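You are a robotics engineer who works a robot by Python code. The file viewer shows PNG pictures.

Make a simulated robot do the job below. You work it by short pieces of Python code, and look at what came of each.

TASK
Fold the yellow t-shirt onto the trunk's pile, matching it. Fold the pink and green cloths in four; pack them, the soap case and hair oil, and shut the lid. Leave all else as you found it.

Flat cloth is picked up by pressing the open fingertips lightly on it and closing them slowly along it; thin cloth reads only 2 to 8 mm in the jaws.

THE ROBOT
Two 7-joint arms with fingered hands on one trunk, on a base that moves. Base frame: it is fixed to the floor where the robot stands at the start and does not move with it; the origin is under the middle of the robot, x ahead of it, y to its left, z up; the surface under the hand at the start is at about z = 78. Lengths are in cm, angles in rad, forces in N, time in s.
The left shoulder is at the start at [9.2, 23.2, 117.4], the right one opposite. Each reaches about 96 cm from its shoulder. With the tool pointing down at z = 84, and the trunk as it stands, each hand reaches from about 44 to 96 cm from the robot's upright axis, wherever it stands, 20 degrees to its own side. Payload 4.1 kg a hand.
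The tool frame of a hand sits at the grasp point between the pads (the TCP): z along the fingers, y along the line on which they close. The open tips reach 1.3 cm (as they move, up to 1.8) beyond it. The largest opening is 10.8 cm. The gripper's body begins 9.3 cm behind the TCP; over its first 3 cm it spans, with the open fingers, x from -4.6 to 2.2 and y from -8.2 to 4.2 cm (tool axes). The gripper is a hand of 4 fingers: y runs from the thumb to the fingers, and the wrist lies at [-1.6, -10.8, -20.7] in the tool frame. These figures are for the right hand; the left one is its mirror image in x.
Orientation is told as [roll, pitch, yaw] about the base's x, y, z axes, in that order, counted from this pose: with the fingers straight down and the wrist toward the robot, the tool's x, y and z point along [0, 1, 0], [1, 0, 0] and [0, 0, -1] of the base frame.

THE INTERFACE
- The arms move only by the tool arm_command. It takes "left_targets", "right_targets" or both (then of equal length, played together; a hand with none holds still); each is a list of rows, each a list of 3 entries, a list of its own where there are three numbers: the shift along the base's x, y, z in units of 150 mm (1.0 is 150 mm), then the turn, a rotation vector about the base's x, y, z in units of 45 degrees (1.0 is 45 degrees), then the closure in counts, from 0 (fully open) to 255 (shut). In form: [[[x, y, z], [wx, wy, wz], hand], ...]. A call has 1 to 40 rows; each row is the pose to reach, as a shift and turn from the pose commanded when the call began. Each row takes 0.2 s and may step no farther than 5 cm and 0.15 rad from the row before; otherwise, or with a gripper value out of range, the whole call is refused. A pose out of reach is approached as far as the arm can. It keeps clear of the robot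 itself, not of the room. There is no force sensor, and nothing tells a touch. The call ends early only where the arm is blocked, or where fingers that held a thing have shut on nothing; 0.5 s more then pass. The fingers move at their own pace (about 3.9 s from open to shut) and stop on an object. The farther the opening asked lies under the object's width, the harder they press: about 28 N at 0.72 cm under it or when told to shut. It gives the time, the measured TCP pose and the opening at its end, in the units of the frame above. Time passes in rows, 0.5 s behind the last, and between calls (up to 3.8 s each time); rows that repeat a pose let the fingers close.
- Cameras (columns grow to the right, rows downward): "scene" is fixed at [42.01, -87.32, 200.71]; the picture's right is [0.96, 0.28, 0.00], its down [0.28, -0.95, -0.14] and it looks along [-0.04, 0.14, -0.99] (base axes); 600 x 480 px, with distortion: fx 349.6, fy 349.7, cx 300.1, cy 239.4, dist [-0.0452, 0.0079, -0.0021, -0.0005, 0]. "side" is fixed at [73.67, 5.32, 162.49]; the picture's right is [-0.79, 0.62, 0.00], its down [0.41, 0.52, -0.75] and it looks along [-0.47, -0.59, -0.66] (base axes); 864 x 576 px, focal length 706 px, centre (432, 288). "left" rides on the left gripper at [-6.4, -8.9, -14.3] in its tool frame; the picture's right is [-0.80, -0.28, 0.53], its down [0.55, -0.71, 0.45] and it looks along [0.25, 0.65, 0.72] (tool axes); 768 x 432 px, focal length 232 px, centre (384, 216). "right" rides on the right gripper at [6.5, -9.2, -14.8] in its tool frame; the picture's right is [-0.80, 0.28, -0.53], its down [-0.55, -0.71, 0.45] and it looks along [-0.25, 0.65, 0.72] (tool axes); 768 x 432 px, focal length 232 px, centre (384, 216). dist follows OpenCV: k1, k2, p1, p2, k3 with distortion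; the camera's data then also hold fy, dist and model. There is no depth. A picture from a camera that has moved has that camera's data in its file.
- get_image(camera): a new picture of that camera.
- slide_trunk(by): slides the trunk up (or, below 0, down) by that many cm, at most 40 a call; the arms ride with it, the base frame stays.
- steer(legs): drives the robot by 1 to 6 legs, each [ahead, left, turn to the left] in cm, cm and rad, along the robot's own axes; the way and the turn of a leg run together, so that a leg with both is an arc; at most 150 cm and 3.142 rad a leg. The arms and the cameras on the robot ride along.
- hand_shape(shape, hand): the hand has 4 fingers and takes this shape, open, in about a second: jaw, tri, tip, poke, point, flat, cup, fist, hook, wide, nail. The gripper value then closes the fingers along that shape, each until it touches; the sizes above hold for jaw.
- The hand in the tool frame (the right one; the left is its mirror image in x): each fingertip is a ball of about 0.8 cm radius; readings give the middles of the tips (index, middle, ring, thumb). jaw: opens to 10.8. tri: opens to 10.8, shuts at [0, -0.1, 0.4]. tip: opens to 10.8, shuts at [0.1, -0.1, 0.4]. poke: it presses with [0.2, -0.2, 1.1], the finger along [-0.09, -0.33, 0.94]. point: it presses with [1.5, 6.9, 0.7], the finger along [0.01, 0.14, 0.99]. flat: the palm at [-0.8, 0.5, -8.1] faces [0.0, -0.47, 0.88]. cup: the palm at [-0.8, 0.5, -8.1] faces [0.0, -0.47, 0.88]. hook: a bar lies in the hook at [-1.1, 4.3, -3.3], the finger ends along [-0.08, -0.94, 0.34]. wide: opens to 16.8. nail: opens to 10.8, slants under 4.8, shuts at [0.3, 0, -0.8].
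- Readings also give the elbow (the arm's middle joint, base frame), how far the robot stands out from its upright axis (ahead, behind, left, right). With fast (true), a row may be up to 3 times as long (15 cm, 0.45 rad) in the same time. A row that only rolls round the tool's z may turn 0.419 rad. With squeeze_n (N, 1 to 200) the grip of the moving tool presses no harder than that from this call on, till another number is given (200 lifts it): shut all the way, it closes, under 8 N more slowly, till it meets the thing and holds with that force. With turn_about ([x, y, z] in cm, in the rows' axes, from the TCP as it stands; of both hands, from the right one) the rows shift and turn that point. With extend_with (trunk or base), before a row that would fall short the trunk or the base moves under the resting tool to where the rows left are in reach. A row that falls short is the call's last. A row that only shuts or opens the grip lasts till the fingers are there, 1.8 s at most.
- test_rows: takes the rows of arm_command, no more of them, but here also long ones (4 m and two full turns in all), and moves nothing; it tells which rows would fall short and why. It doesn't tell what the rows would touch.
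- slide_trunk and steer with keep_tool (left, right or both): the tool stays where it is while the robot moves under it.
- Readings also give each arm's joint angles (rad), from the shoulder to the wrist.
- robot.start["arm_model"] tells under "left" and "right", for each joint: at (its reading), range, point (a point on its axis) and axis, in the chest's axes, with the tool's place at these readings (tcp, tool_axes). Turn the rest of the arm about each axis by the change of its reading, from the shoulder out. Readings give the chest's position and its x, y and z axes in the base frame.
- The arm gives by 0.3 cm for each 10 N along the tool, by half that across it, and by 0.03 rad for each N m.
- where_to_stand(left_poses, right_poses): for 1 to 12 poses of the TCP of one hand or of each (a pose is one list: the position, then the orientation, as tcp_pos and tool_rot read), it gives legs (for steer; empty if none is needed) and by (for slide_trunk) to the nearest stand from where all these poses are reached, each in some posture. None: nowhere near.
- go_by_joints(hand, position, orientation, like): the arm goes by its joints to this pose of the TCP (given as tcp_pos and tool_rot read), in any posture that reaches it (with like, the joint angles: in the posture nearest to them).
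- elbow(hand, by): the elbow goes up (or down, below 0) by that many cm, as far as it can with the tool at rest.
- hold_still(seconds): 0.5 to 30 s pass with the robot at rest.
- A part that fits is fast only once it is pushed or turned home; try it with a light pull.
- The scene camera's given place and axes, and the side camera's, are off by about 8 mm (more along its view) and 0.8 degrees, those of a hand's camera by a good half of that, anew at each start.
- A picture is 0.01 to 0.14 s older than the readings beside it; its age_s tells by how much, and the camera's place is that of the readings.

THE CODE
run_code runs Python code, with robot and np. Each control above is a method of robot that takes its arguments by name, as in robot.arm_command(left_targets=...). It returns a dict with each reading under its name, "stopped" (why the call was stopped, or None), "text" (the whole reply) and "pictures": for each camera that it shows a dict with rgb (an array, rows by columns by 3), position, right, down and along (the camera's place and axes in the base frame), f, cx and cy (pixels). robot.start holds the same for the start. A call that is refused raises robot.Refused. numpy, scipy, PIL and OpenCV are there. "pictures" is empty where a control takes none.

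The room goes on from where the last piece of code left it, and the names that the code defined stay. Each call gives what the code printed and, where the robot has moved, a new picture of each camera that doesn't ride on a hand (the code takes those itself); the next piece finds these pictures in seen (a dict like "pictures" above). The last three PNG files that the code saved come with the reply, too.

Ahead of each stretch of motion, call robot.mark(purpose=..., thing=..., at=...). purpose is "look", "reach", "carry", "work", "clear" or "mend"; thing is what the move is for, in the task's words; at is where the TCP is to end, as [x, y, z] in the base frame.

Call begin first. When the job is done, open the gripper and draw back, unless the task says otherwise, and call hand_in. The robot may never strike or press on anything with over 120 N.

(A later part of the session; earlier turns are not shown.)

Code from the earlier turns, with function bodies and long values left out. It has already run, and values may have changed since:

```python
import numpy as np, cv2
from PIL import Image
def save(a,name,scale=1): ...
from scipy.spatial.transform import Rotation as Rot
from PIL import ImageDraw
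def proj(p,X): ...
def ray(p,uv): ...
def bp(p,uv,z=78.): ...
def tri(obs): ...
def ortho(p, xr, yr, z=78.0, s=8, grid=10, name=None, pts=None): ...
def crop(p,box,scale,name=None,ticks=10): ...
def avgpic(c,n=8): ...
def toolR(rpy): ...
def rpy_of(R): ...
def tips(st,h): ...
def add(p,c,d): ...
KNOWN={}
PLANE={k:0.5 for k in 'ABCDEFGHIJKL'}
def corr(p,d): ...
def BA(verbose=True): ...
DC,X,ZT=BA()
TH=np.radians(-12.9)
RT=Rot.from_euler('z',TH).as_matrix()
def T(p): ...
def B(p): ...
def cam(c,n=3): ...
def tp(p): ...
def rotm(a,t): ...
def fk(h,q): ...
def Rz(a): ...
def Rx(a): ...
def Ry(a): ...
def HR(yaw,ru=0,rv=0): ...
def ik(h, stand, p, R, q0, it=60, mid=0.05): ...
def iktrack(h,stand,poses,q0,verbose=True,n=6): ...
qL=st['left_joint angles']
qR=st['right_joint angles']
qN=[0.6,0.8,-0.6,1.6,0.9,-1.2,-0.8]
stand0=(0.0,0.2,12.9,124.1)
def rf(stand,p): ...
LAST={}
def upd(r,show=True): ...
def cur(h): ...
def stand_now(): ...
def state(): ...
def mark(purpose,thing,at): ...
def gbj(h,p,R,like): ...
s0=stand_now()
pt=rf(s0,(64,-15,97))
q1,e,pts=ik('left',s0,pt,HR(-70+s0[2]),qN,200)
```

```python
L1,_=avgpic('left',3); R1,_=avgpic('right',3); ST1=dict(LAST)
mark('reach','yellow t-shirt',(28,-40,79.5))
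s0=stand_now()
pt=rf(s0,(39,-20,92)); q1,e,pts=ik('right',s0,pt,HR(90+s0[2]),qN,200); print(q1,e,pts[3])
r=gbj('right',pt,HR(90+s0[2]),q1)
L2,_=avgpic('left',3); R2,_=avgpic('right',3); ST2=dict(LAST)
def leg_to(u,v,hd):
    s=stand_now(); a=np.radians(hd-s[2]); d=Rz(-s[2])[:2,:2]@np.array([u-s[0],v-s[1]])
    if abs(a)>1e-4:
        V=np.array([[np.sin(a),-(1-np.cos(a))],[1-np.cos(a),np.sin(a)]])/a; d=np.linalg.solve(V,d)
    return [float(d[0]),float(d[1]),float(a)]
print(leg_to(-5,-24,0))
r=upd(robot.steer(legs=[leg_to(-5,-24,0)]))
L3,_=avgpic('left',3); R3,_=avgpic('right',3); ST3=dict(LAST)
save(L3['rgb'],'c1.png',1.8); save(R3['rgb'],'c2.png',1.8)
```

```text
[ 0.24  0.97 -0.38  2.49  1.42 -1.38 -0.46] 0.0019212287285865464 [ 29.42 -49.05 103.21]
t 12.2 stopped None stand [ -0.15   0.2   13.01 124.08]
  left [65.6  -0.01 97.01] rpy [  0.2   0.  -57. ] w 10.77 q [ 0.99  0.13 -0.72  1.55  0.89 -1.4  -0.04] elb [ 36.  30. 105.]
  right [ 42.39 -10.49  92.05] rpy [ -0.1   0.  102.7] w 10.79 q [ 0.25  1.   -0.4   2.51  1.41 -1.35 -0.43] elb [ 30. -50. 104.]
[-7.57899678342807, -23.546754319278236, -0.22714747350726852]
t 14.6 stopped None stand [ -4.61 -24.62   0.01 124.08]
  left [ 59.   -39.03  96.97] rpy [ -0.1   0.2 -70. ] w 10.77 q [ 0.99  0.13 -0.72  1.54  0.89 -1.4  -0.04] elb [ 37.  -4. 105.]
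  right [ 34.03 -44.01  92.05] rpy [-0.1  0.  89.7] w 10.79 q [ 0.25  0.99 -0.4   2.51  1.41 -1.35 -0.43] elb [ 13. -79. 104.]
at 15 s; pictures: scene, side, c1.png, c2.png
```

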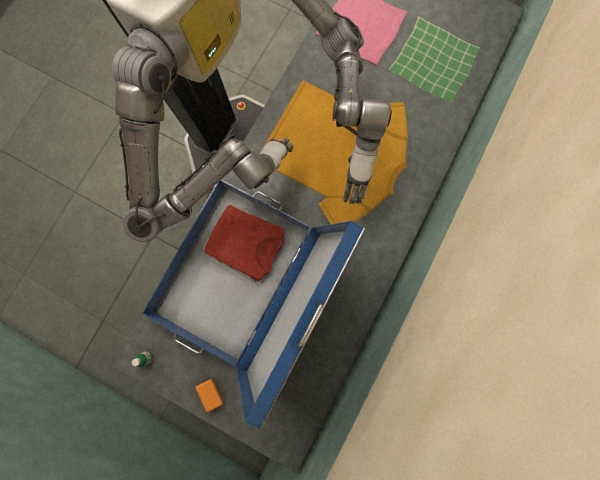

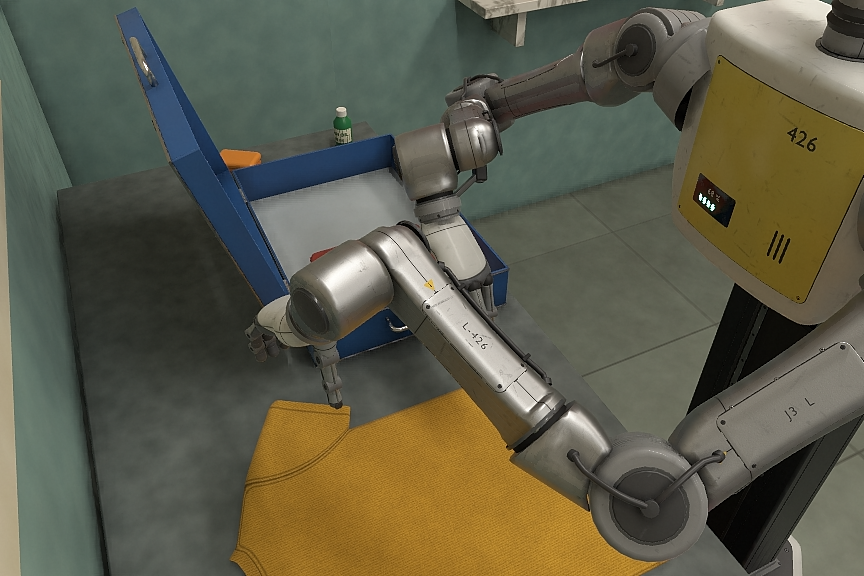

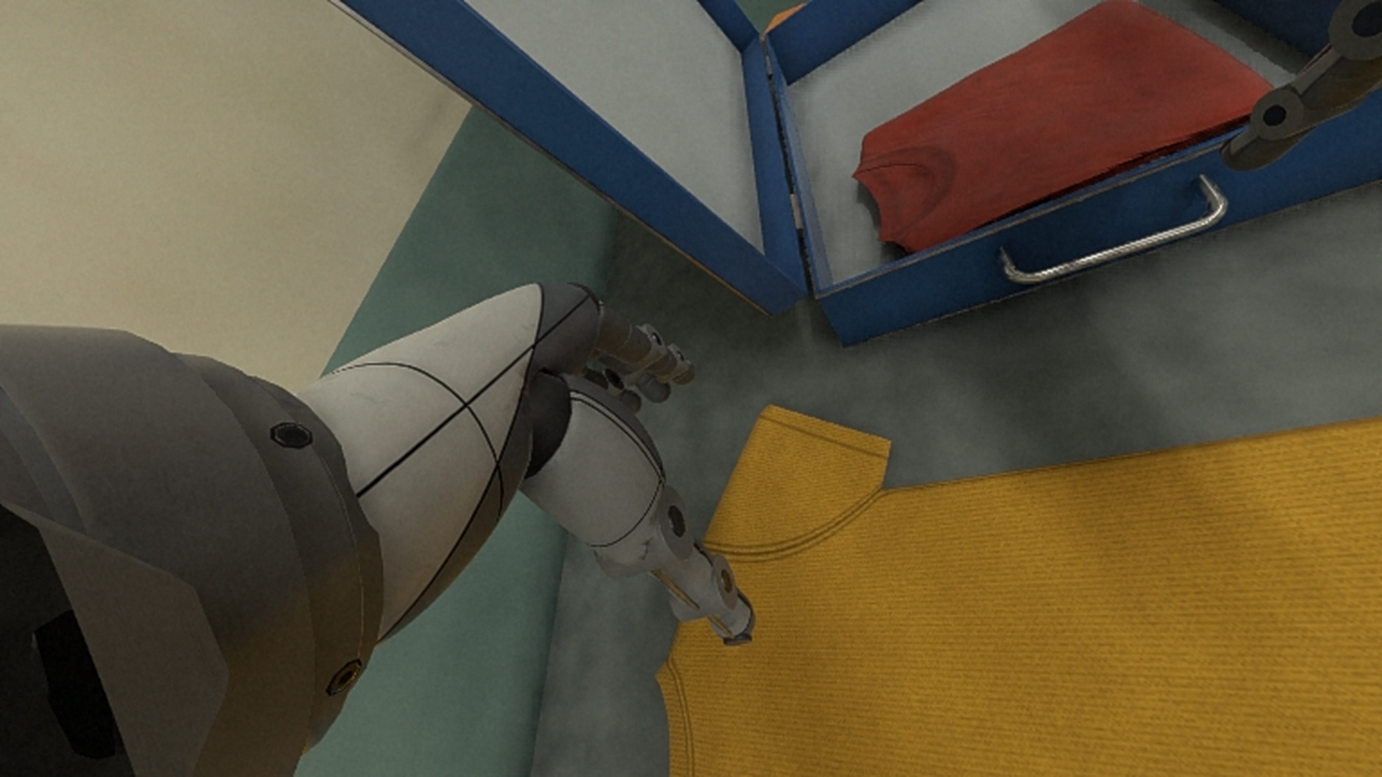

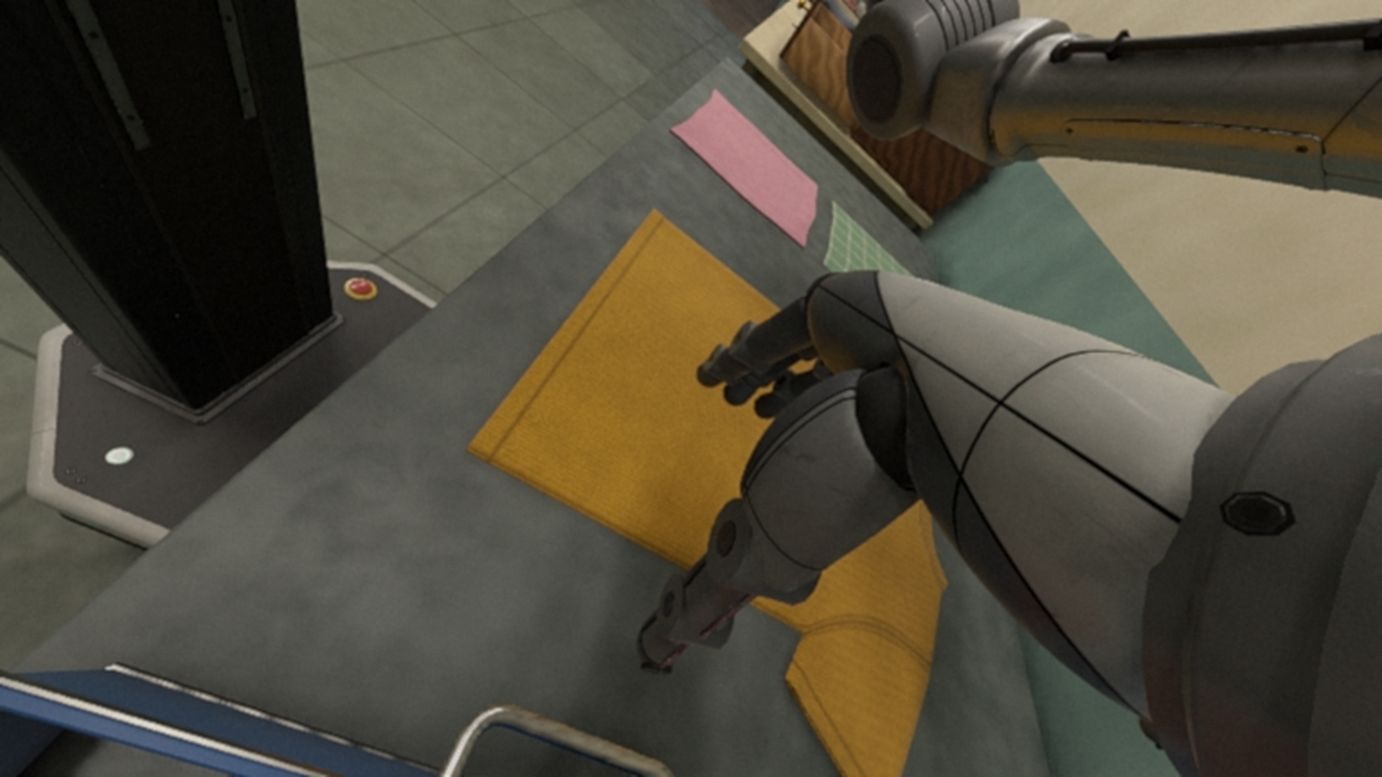

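```python
def overlay(p,c,name,scale=1.8,pts=None):
    q=corr(p,DC[c]); I=Image.fromarray(p['rgb']).resize((int(p['rgb'].shape[1]*scale),int(p['rgb'].shape[0]*scale)),Image.LANCZOS); D=ImageDraw.Draw(I)
    for k,v in (pts or X).items():
        if k in KNOWN: continue
        u=proj(q,v)[0]*scale
        D.ellipse([u[0]-2,u[1]-2,u[0]+2,u[1]+2],outline=(255,0,255)); D.text((u[0]+5,u[1]-12),k,fill=(0,255,255))
    I.save(name)
overlay(L1,'left','c1.png'); overlay(R1,'right','c2.png'); overlay(R2,'right','c3.png')
```

```text
at 15 s; pictures: c1.png, c2.png, c3.png
```

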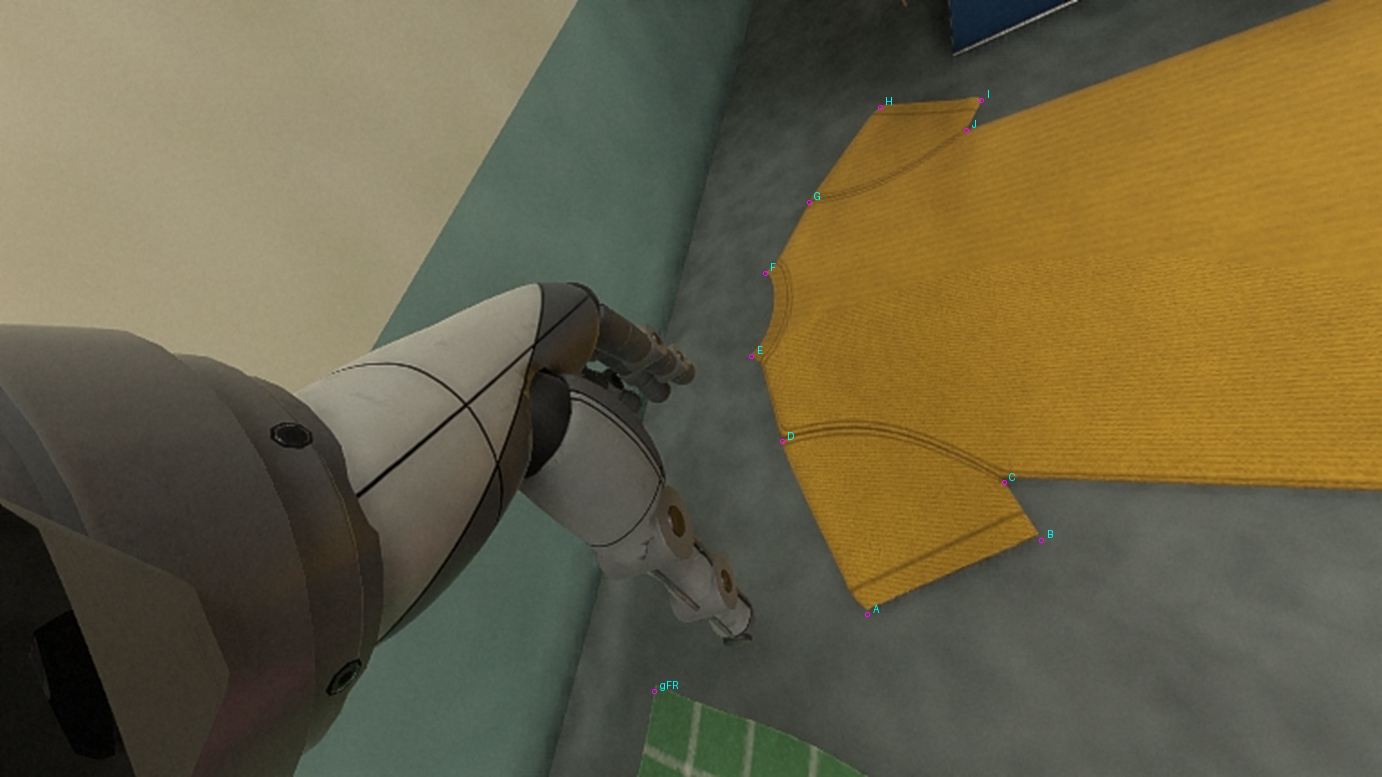

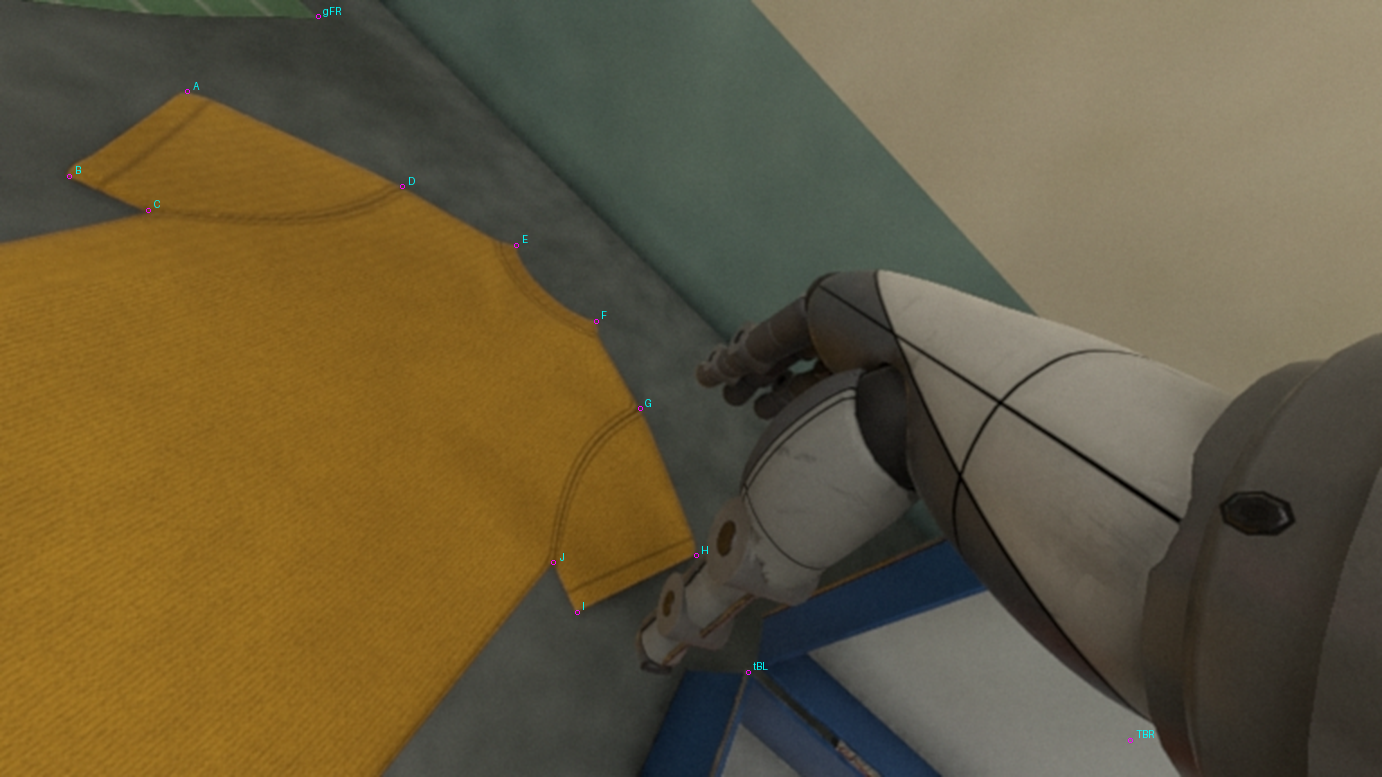

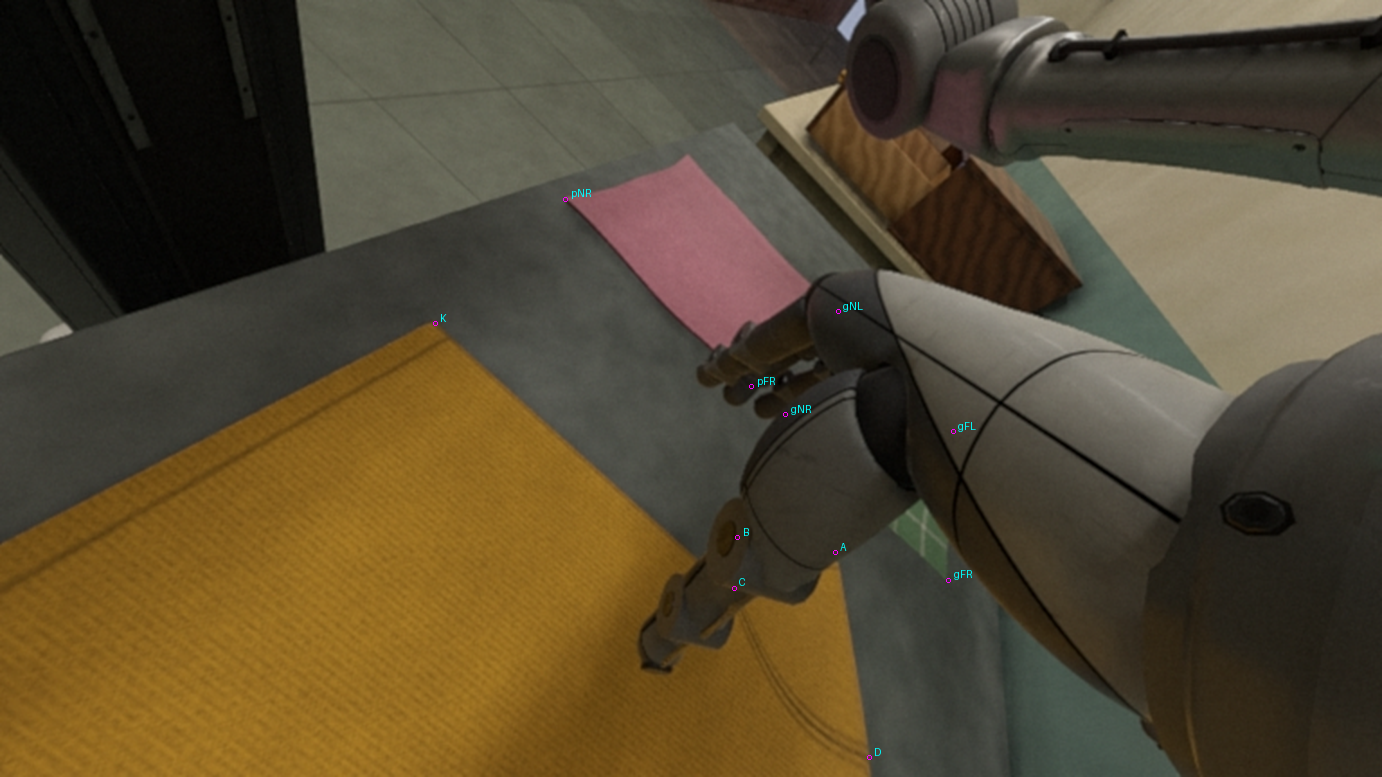

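```python
def adds(p,c,d,s=1.8): add(p,c,{k:(v[0]/s,v[1]/s) for k,v in d.items()})
adds(L3,'left',dict(H=(768,404),I=(892,439),J=(884,489),G=(701,545),F=(656,677),tBL=(815,295),tBR=(764,36),rC=(852,176),rS=(864,136),bBL=(843,348)))
adds(R3,'right',dict(K=(655,208),L=(467,450),J=(803,634),I=(785,680),F=(947,584),pNR=(670,130),pNL=(716,89),pFR=(806,248),pFL=(818,186),gNR=(824,264),gNL=(833,201)))
adds(L1,'left',dict(H=(879,105),I=(981,97),J=(967,128),G=(809,200),F=(766,271),E=(753,353),D=(782,437),C=(1003,479),B=(1039,535),A=(867,609),gFR=(655,686),bBL=(953,55)))
adds(R1,'right',dict(A=(187,91),B=(66,174),C=(148,211),D=(402,187),E=(516,245),F=(596,320),G=(640,407),H=(696,554),I=(577,612),J=(553,562),gFR=(318,17),tBL=(748,673)))
adds(R2,'right',dict(K=(433,321),pNR=(563,200),pNL=(690,154),gFR=(948,578),D=(869,756),TFL=(733,122)))
PLANE.update(pNL=.2,pFL=.2,TFL=0,bBL=0.05)
DC,X,ZT=BA()
for k,v in X.items():
    if k not in KNOWN: print(k,T(v))
```

```text
cost 26.545126605532744 zt 77.90068200264744 +- 0.15206282400398394
scene [ 0.08  0.14 -0.09] [-0.12  0.25  0.83]
side [ 0.07 -0.51  0.39] [-0.35 -0.11  0.12]
left [-0.35 -0.14 -1.55] [-0.31 -0.07  0.09]
right [-0.09 -0.16  0.12] [0.28 0.24 0.39]
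 res left Lt [-1.  -4.8]
 res right Rt [ 0.1 -6.4]
A [62.36  4.06 78.42]
B [52.39 -2.12 78.47]
C [53.95 -5.68 78.28]
D [70.08 -8.61 78.4 ]
E [ 74.71 -18.41  78.36]
F [ 74.66 -29.75  78.39]
G [ 70.21 -39.56  78.43]
H [ 62.41 -52.35  78.43]
I [ 52.44 -46.18  78.48]
J [ 53.96 -42.47  78.34]
K [24.64 -6.01 78.4 ]
L [ 24.75 -42.36  78.38]
TBR [  88.79 -129.83   77.9 ]
TFL [17.02 64.63 77.9 ]
TFR [  17.25 -129.87   77.89]
bBL [ 54.51 -56.39  77.99]
cap [  25.93 -121.25   87.04]
gFL [79.13 40.21 78.1 ]
gFR [78.95 13.25 78.12]
gNL [52.03 40.52 78.08]
gNR [51.62 14.   78.08]
lIL [ 63.85 -56.31 120.43]
lIR [  64.05 -107.08  120.44]
lOL [ 67.56 -56.16 119.64]
lOR [  67.54 -107.08  119.65]
pFL [47.33 39.95 78.1 ]
pFR [46.86 13.3  78.13]
pNL [20.01 41.71 78.1 ]
pNR [19.49 13.86 78.09]
rC [ 49.29 -75.59  80.88]
rS [ 47.11 -80.18  81.53]
tBL [ 54.47 -56.25  86.32]
tBR [  54.57 -107.03   86.3 ]
tFL [ 19.45 -56.26  86.32]
tFR [  19.72 -106.96   86.32]
at 15 s; pictures: none, as the robot has not moved
```

```python
from scipy.interpolate import PchipInterpolator, CubicSpline
CMD={}; GR={'left':0,'right':0}
def sync(hs=('left','right')):
    for h in hs: CMD[h]=cur(h)
sync()
def G(w): return float(np.clip(255*(1-w/10.8),0,255))
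def ease(s): return .5-.5*np.cos(np.pi*s)
def path(h,wps,n,g=None,start=None,ez=True,ts=None):
    # wps: list of (pos,R); gives n rows (pos,R,grip) through them, eased
    p0,R0_=start if start is not None else CMD[h]
    Ps=[np.array(p0,float)]+[np.array(w[0],float) for w in wps]
    Rs=[R0_]
    for w in wps: Rs.append(w[1] if w[1] is not None else Rs[-1])
    rv=[Rot.from_matrix(R@R0_.T).as_rotvec() for R in Rs]
    if ts is None:
        d=[0]+[max(np.linalg.norm(Ps[i+1]-Ps[i]),25*np.linalg.norm(rv[i+1]-rv[i]),1e-3) for i in range(len(wps))]
        t=np.cumsum(d)/np.sum(d)
    else: t=np.r_[0,ts]
    fp=PchipInterpolator(t,np.array(Ps)); fr=PchipInterpolator(t,np.array(rv))
    s=np.arange(1,n+1)/n
    if ez: s=.7*ease(s)+.3*s
    gg=GR[h] if g is None else g
    gs=[gg(x) for x in np.arange(1,n+1)/n] if callable(gg) else [gg]*n
    return [(fp(x),Rot.from_rotvec(fr(x)).as_matrix()@R0_,gi) for x,gi in zip(s,gs)]
def mkrows(h,tr):
    p0,R0_=CMD[h]; out=[]
    for p,R,g in tr:
        out.append([[float(x) for x in B(np.array(p)-p0)/15],[float(x) for x in B(Rot.from_matrix(R@R0_.T).as_rotvec())/(np.pi/4)],int(round(g))])
    return out
def kw(L,R):
    k={}
    if L: k['left_targets']=mkrows('left',L)
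    if R: k['right_targets']=mkrows('right',R)
    return k
def test(L=None,R=None):
    r=robot.test_rows(**kw(L,R)); print('TEST:',r['text'][:600]); return r
def play(L=None,R=None,show=True,**k):
    r=robot.arm_command(**kw(L,R),**k); upd(r,show)
    for h,tr in(('left',L),('right',R)):
        if tr:
            GR[h]=tr[-1][2]
            if r['stopped'] is None: CMD[h]=(np.array(tr[-1][0],float),tr[-1][1])
            else: CMD[h]=cur(h)
            if show: print('  ',h,'meas-cmd',cur(h)[0]-np.array(tr[-1][0]),'tips',np.array(LAST[h+'_fingertips']).tolist())
    if r['stopped'] is not None: print(r['text'][:500])
    return r
def tipsT(h): return T(tips(LAST,h))
def handpics(scale=1.8):
    out=[]
    for c,n in(('left','hl.png'),('right','hr.png')):
        p=cam(c,2); save(p['rgb'],n,scale); out.append(tp(p))
    return out
RL=HR(-75); RR=HR(90)
L=path('left',[((60.5,-46.5,88),RL),((61.0,-48.4,81.5),RL)],14,G(3.3))
R=path('right',[((29,-40.5,86),RR),((27,-39.4,81.5),RR)],14,G(3.3))
test(L,R)
mark('reach','yellow t-shirt',(61,-48.4,79.8))
play(L,R)
print(tipsT('left'),tipsT('right'))
hl,hr=handpics()
```

```text
TEST: right hand would fall short: row 4, 5, 6, 7, 8, 9 (row 4: joint 4, 6 at its end (1 is at the shoulder); short by 1.0 cm and 0.0 rad; another posture of the arm reaches the last pose; with extend_with the robot looks for a place from which the rows are in reach)
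left fingertips at the last pose, as now bent (base frame): [[48.0, -67.0, 81.1], [49.9, -67.0, 81.1], [51.7, -66.9, 81.5], [49.1, -54.7, 81.3]]
right fingertips at the last pose, as now bent (base frame): [[17.9, -38.3, 81.1], [19.8, -38.7, 81.1], [21.6, -39.1, 81.5], [16.8, -50.6, 81.3]]
t 16.1 stopped None stand [ -4.61 -24.61   0.01 124.08]
  left [ 59.55 -42.23  94.22] rpy [ -0.1   0.3 -72.7] w 3.89 q [ 1.07  0.13 -0.86  1.41  0.98 -1.24 -0.06] elb [ 38.  -4. 107.]
  right [ 32.7  -43.09  90.72] rpy [ 0.2  0.  89.7] w 3.89 q [ 0.11  0.38 -0.07  2.52  1.23 -2.01 -0.58] elb [  9. -62.  89.]
   left meas-cmd [-1.45  6.17 12.72] tips [[-0.78, 2.62, 0.33], [1.0, 2.53, 0.39], [2.74, 2.57, 0.0], [0.21, -2.68, 0.32]]
   right meas-cmd [ 5.7  -3.69  9.22] tips [[0.76, 2.65, 0.43], [-1.03, 2.51, 0.44], [-2.7, 2.56, -0.06], [-0.17, -2.61, 0.32]]
[[ 59.58 -44.96  93.88]
 [ 61.26 -44.35  93.82]
 [ 62.93 -43.87  94.2 ]
 [ 58.95 -39.61  93.91]] [[ 31.96 -40.43  90.29]
 [ 33.75 -40.58  90.28]
 [ 35.42 -40.54  90.77]
 [ 32.86 -45.7   90.4 ]]
at 16 s; pictures: scene, side, hl.png, hr.png
```

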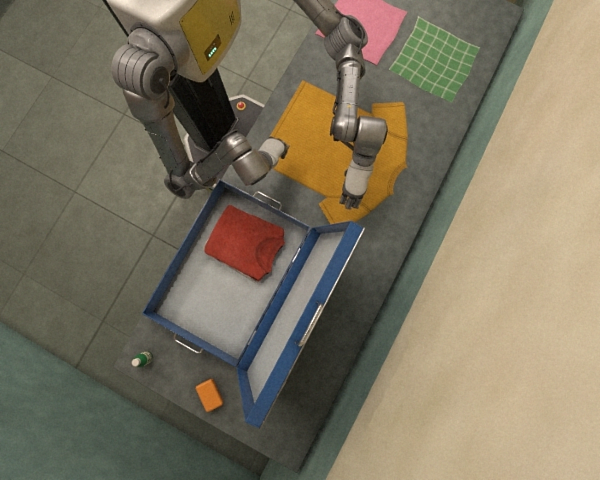

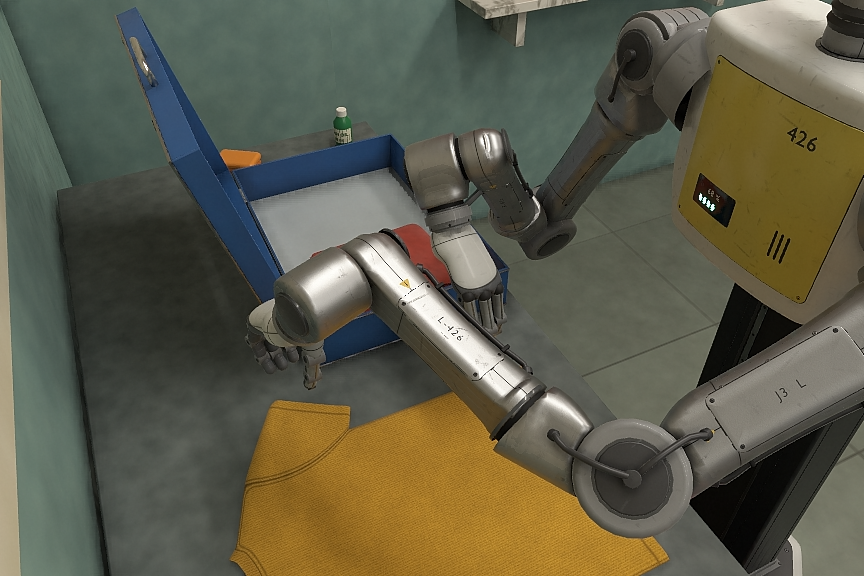

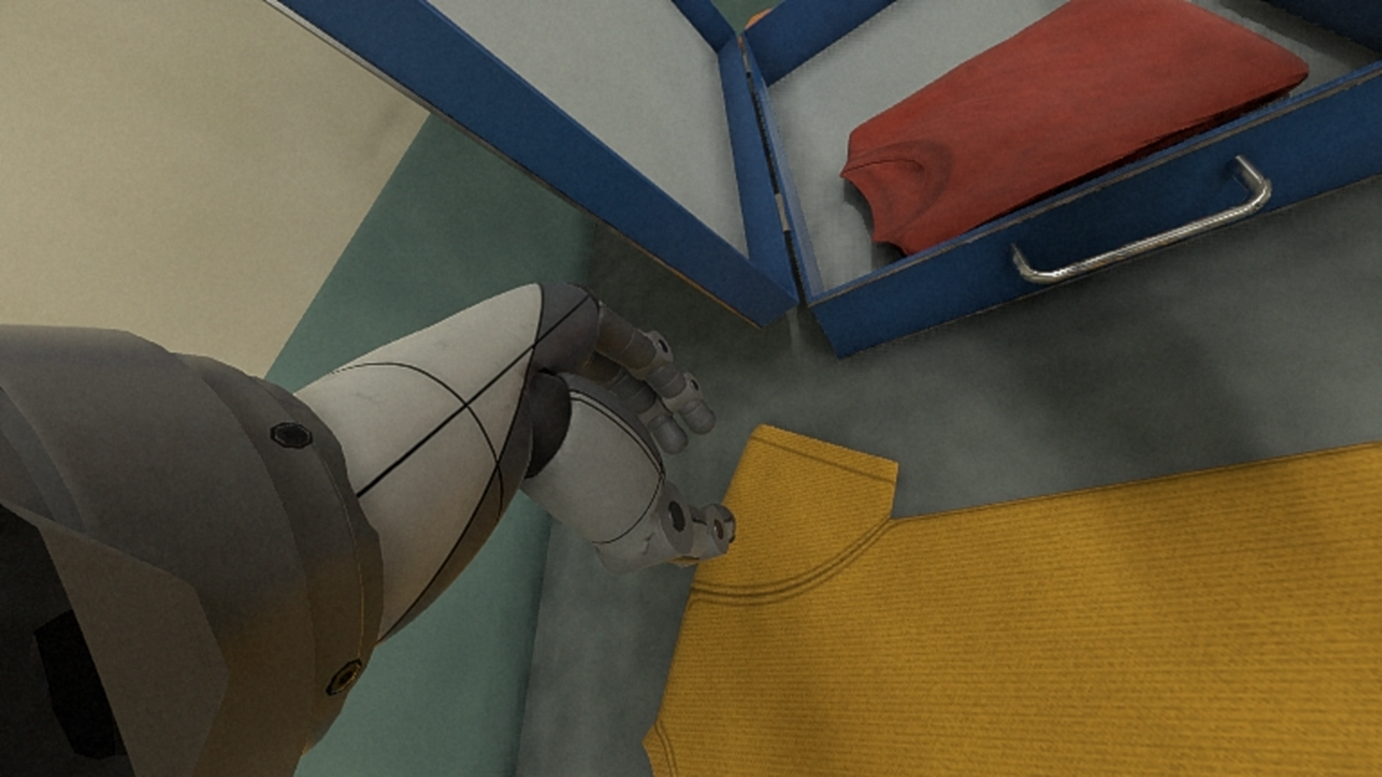

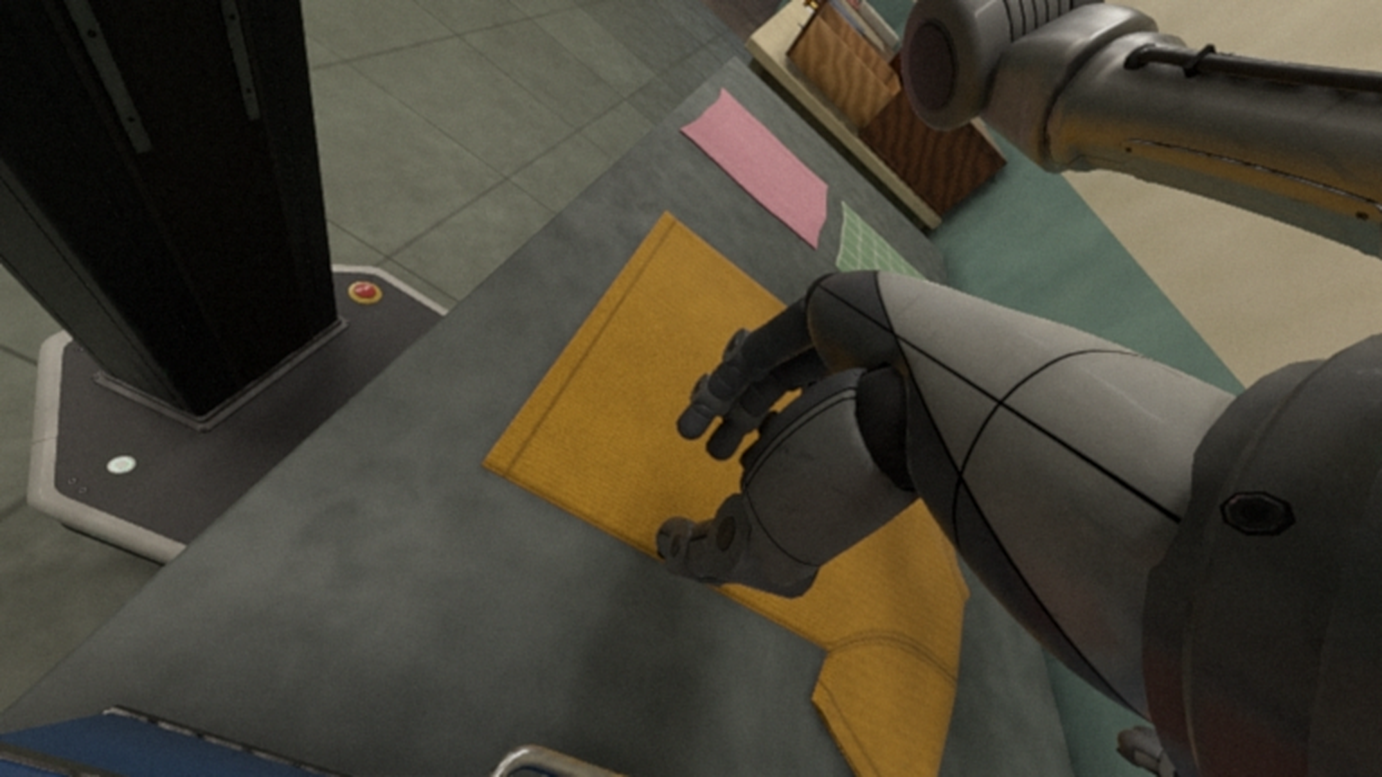

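```python
sync()
def test(L=None,R=None,show=True):
    t=robot.test_rows(**kw(L,R))['text']; ok='would fall short' not in t
    if show or not ok: print('TEST:',' | '.join(l for l in t.split('\n') if 'fingertips' not in l)[:700])
    return ok
_play=play
def play(L=None,R=None,show=True,force=False,**k):
    if not force and not test(L,R,False): raise RuntimeError('not played')
    return _play(L,R,show,**k)
L=path('left',[((60.5,-46.5,88),RL),((61.0,-48.4,81.5),RL)],12,G(3.0))
R=path('right',[((32,-42,86),RR),((27,-39.4,81.5),RR)],12,G(3.0))
test(L,R)
# whole fold, to see if this stand serves
L2_=L+path('left',[((61,-48.4,79.5),RL),((61,-33,91),RL),((61,-19,81),RL)],14,start=L[-1][:2])
R2_=R+path('right',[((27,-39.4,79.5),RR),((27,-34,84),RR),((27,-28,81),RR)],14,start=R[-1][:2])
test(L2_,R2_)
s=stand_now()
iktrack('right',s,[((32,-42,86),RR),((27,-39.4,81.5),RR),((27,-39.4,79.5),RR),((27,-34,84),RR),((27,-28,81),RR)],LAST['right_joint angles']);
```

```text
TEST: every row is in reach
TEST: every row is in reach
right [ 32. -42.  86.] err 0.00 margin 0.03 q [ 0.24  1.01 -0.67  2.48  1.2  -1.17 -0.43] elbow [ 13. -80. 104.]
right [ 27.  -39.4  81.5] err 0.97 margin 0.02 q [ 0.2   1.01 -0.92  2.49  0.92 -1.05 -0.34] elbow [ 11. -80. 103.]
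right [ 27.  -39.4  79.5] err 0.00 margin 0.05 q [ 0.21  1.01 -0.98  2.47  0.89 -0.99 -0.35] elbow [ 11. -80. 103.]
right [ 27. -34.  84.] err 2.92 margin 0.02 q [ 0.41  0.94 -1.13  2.49  0.8  -1.07 -0.09] elbow [ 17. -77. 103.]
right [ 27. -28.  81.] err 0.00 margin 0.08 q [ 0.48  0.77 -1.28  2.43  0.65 -1.07  0.02] elbow [ 21. -72.  99.]
at 16 s; pictures: scene, side
```

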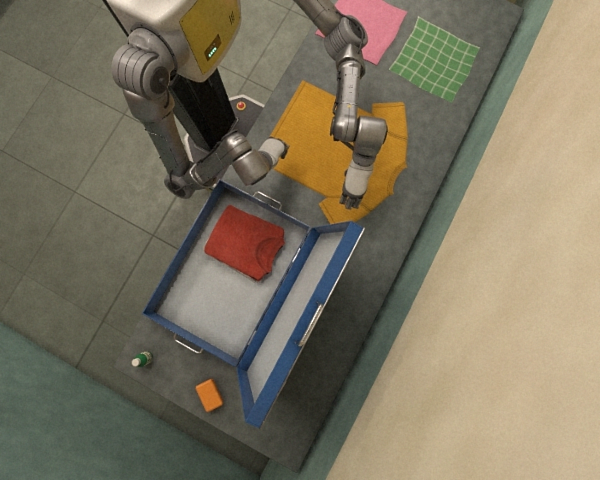

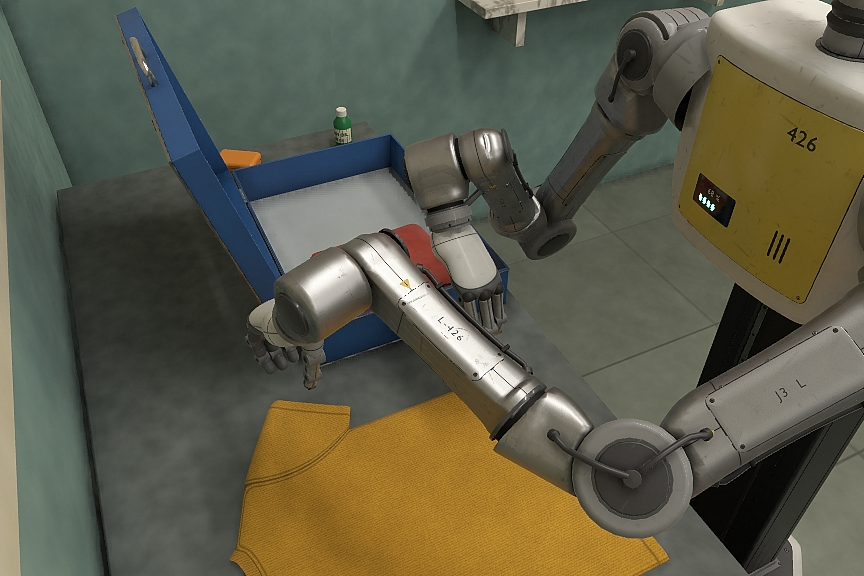

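```python
mark('reach','yellow t-shirt',(61,-48.4,79.8))
play(L,R)
print(tipsT('left'),tipsT('right'))
L4,_=avgpic('left',2); R4,_=avgpic('right',2)
overlay(L4,'left','c1.png'); overlay(R4,'right','c2.png')
```

```text
t 19.0 stopped None stand [ -4.61 -24.61   0.01 124.07]
  left [ 61.1  -48.39  81.47] rpy [  0.   -0.1 -74.9] w 3.11 q [ 1.17 -0.05 -1.16  0.89  1.22 -0.82 -0.27] elb [ 37. -12. 109.]
  right [ 26.94 -39.44  81.58] rpy [-0.1 -0.1 90.3] w 2.9 q [-0.12  0.48 -0.39  2.5   0.95 -1.67 -0.7 ] elb [  0. -65.  90.]
   left meas-cmd [ 0.1   0.01 -0.03] tips [[-0.74, 2.23, 0.42], [0.96, 2.21, 0.4], [2.64, 2.36, -0.03], [0.08, -2.28, 0.24]]
   right meas-cmd [-0.06 -0.04  0.08] tips [[0.85, 2.29, 0.35], [-1.04, 2.3, 0.41], [-2.67, 2.44, 0.04], [-0.12, -2.4, 0.24]]
[[ 60.96 -50.74  81.05]
 [ 62.6  -50.28  81.07]
 [ 64.26 -49.98  81.5 ]
 [ 60.58 -46.17  81.23]] [[ 26.07 -37.16  81.23]
 [ 27.96 -37.14  81.18]
 [ 29.59 -36.99  81.55]
 [ 27.07 -41.84  81.34]]
at 19 s; pictures: scene, side, c1.png, c2.png
```

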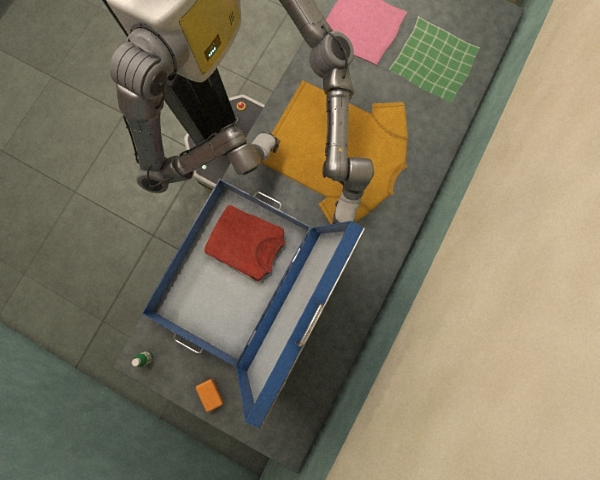

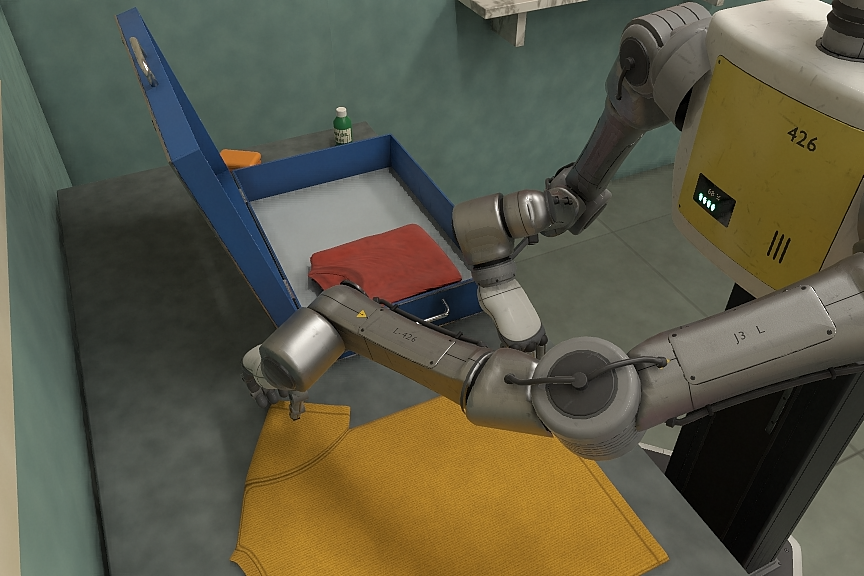

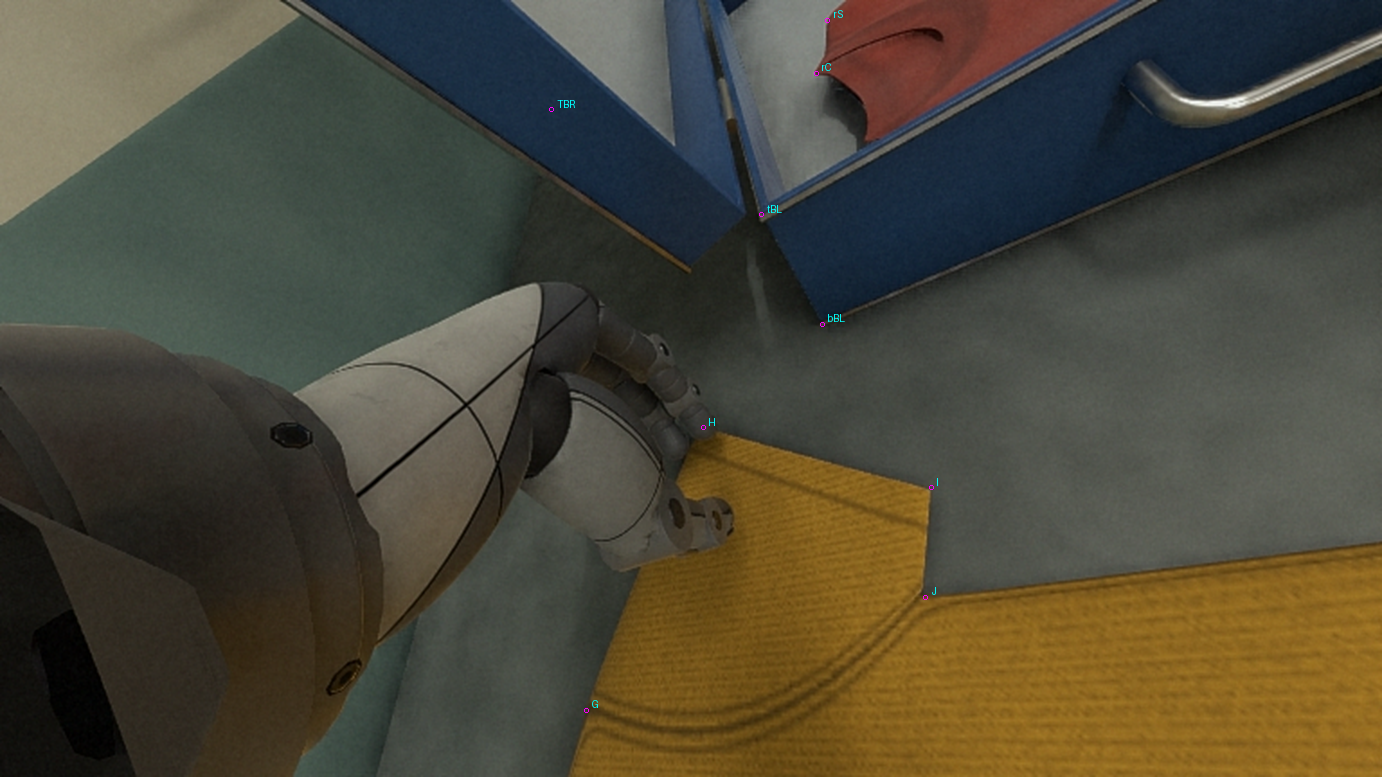

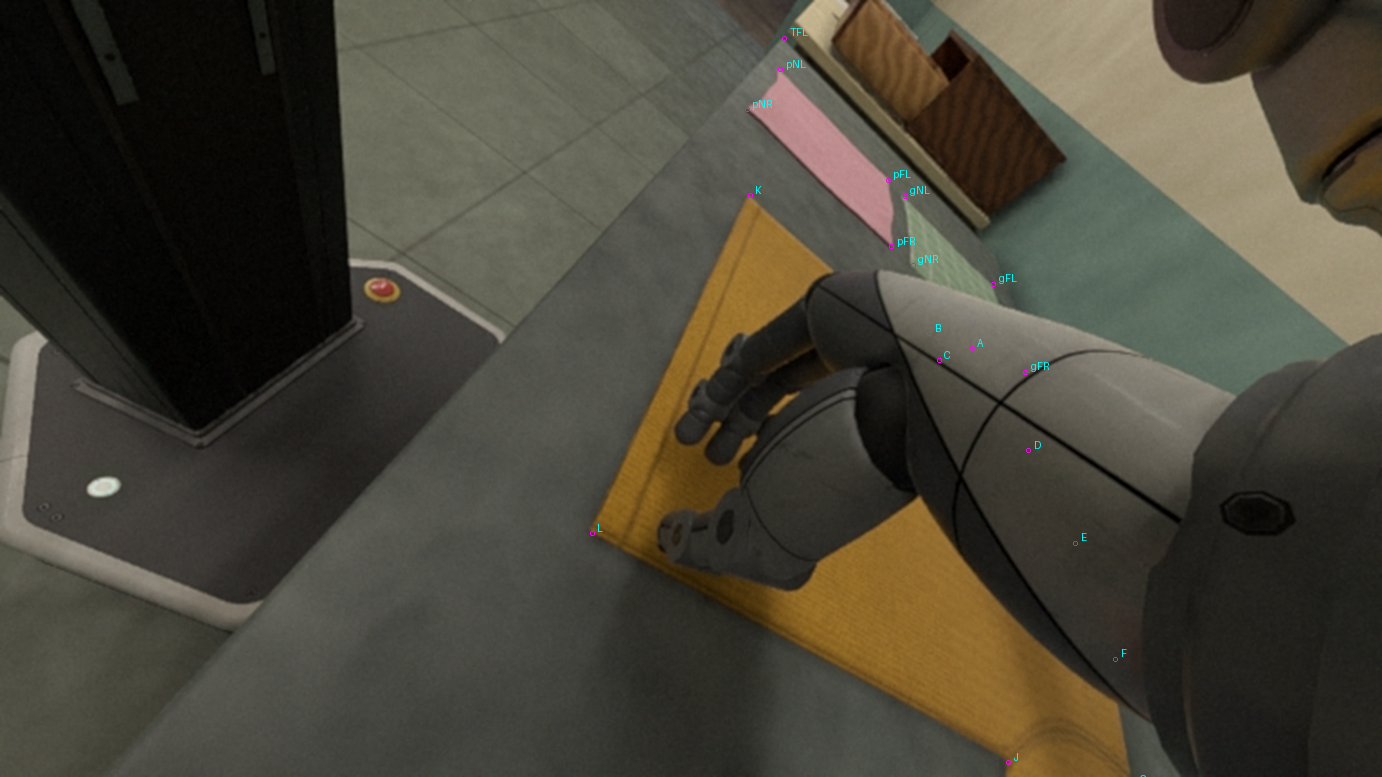

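```python
def HP(yaw,ru=0,rv=0): return HR(yaw,ru,rv)@Rx(-1.8)
RL=HP(-75); RR=HP(90)
L=path('left',[((61.0,-48.4,79.3),RL)],5)
R=path('right',[((27,-39.4,79.3),RR)],5)
play(L,R)
print(tipsT('left'),tipsT('right'))
hl,hr=handpics()
```

```text
t 20.5 stopped None stand [ -4.61 -24.61   0.01 124.01]
  left [ 61.11 -48.39  79.42] rpy [  0.4  -1.7 -75. ] w 3.15 q [ 1.21 -0.04 -1.32  0.86  1.37 -0.68 -0.28] elb [ 37. -12. 110.]
  right [ 26.91 -39.42  79.38] rpy [-0.2 -1.6 90.3] w 2.9 q [-0.15  0.48 -0.39  2.45  0.94 -1.61 -0.78] elb [ -1. -65.  89.]
   left meas-cmd [0.11 0.01 0.12] tips [[-0.94, 2.28, 0.37], [0.96, 2.21, 0.4], [2.64, 2.36, -0.03], [0.08, -2.28, 0.24]]
   right meas-cmd [-0.09 -0.02  0.08] tips [[0.85, 2.29, 0.35], [-1.04, 2.3, 0.41], [-2.67, 2.44, 0.04], [-0.12, -2.4, 0.24]]
[[ 60.8  -50.84  79.11]
 [ 62.62 -50.28  79.09]
 [ 64.28 -49.98  79.54]
 [ 60.61 -46.17  79.11]] [[ 26.05 -37.12  79.09]
 [ 27.94 -37.1   79.04]
 [ 29.57 -36.96  79.42]
 [ 27.04 -41.81  79.07]]
at 20 s; pictures: scene, side, hl.png, hr.png
```

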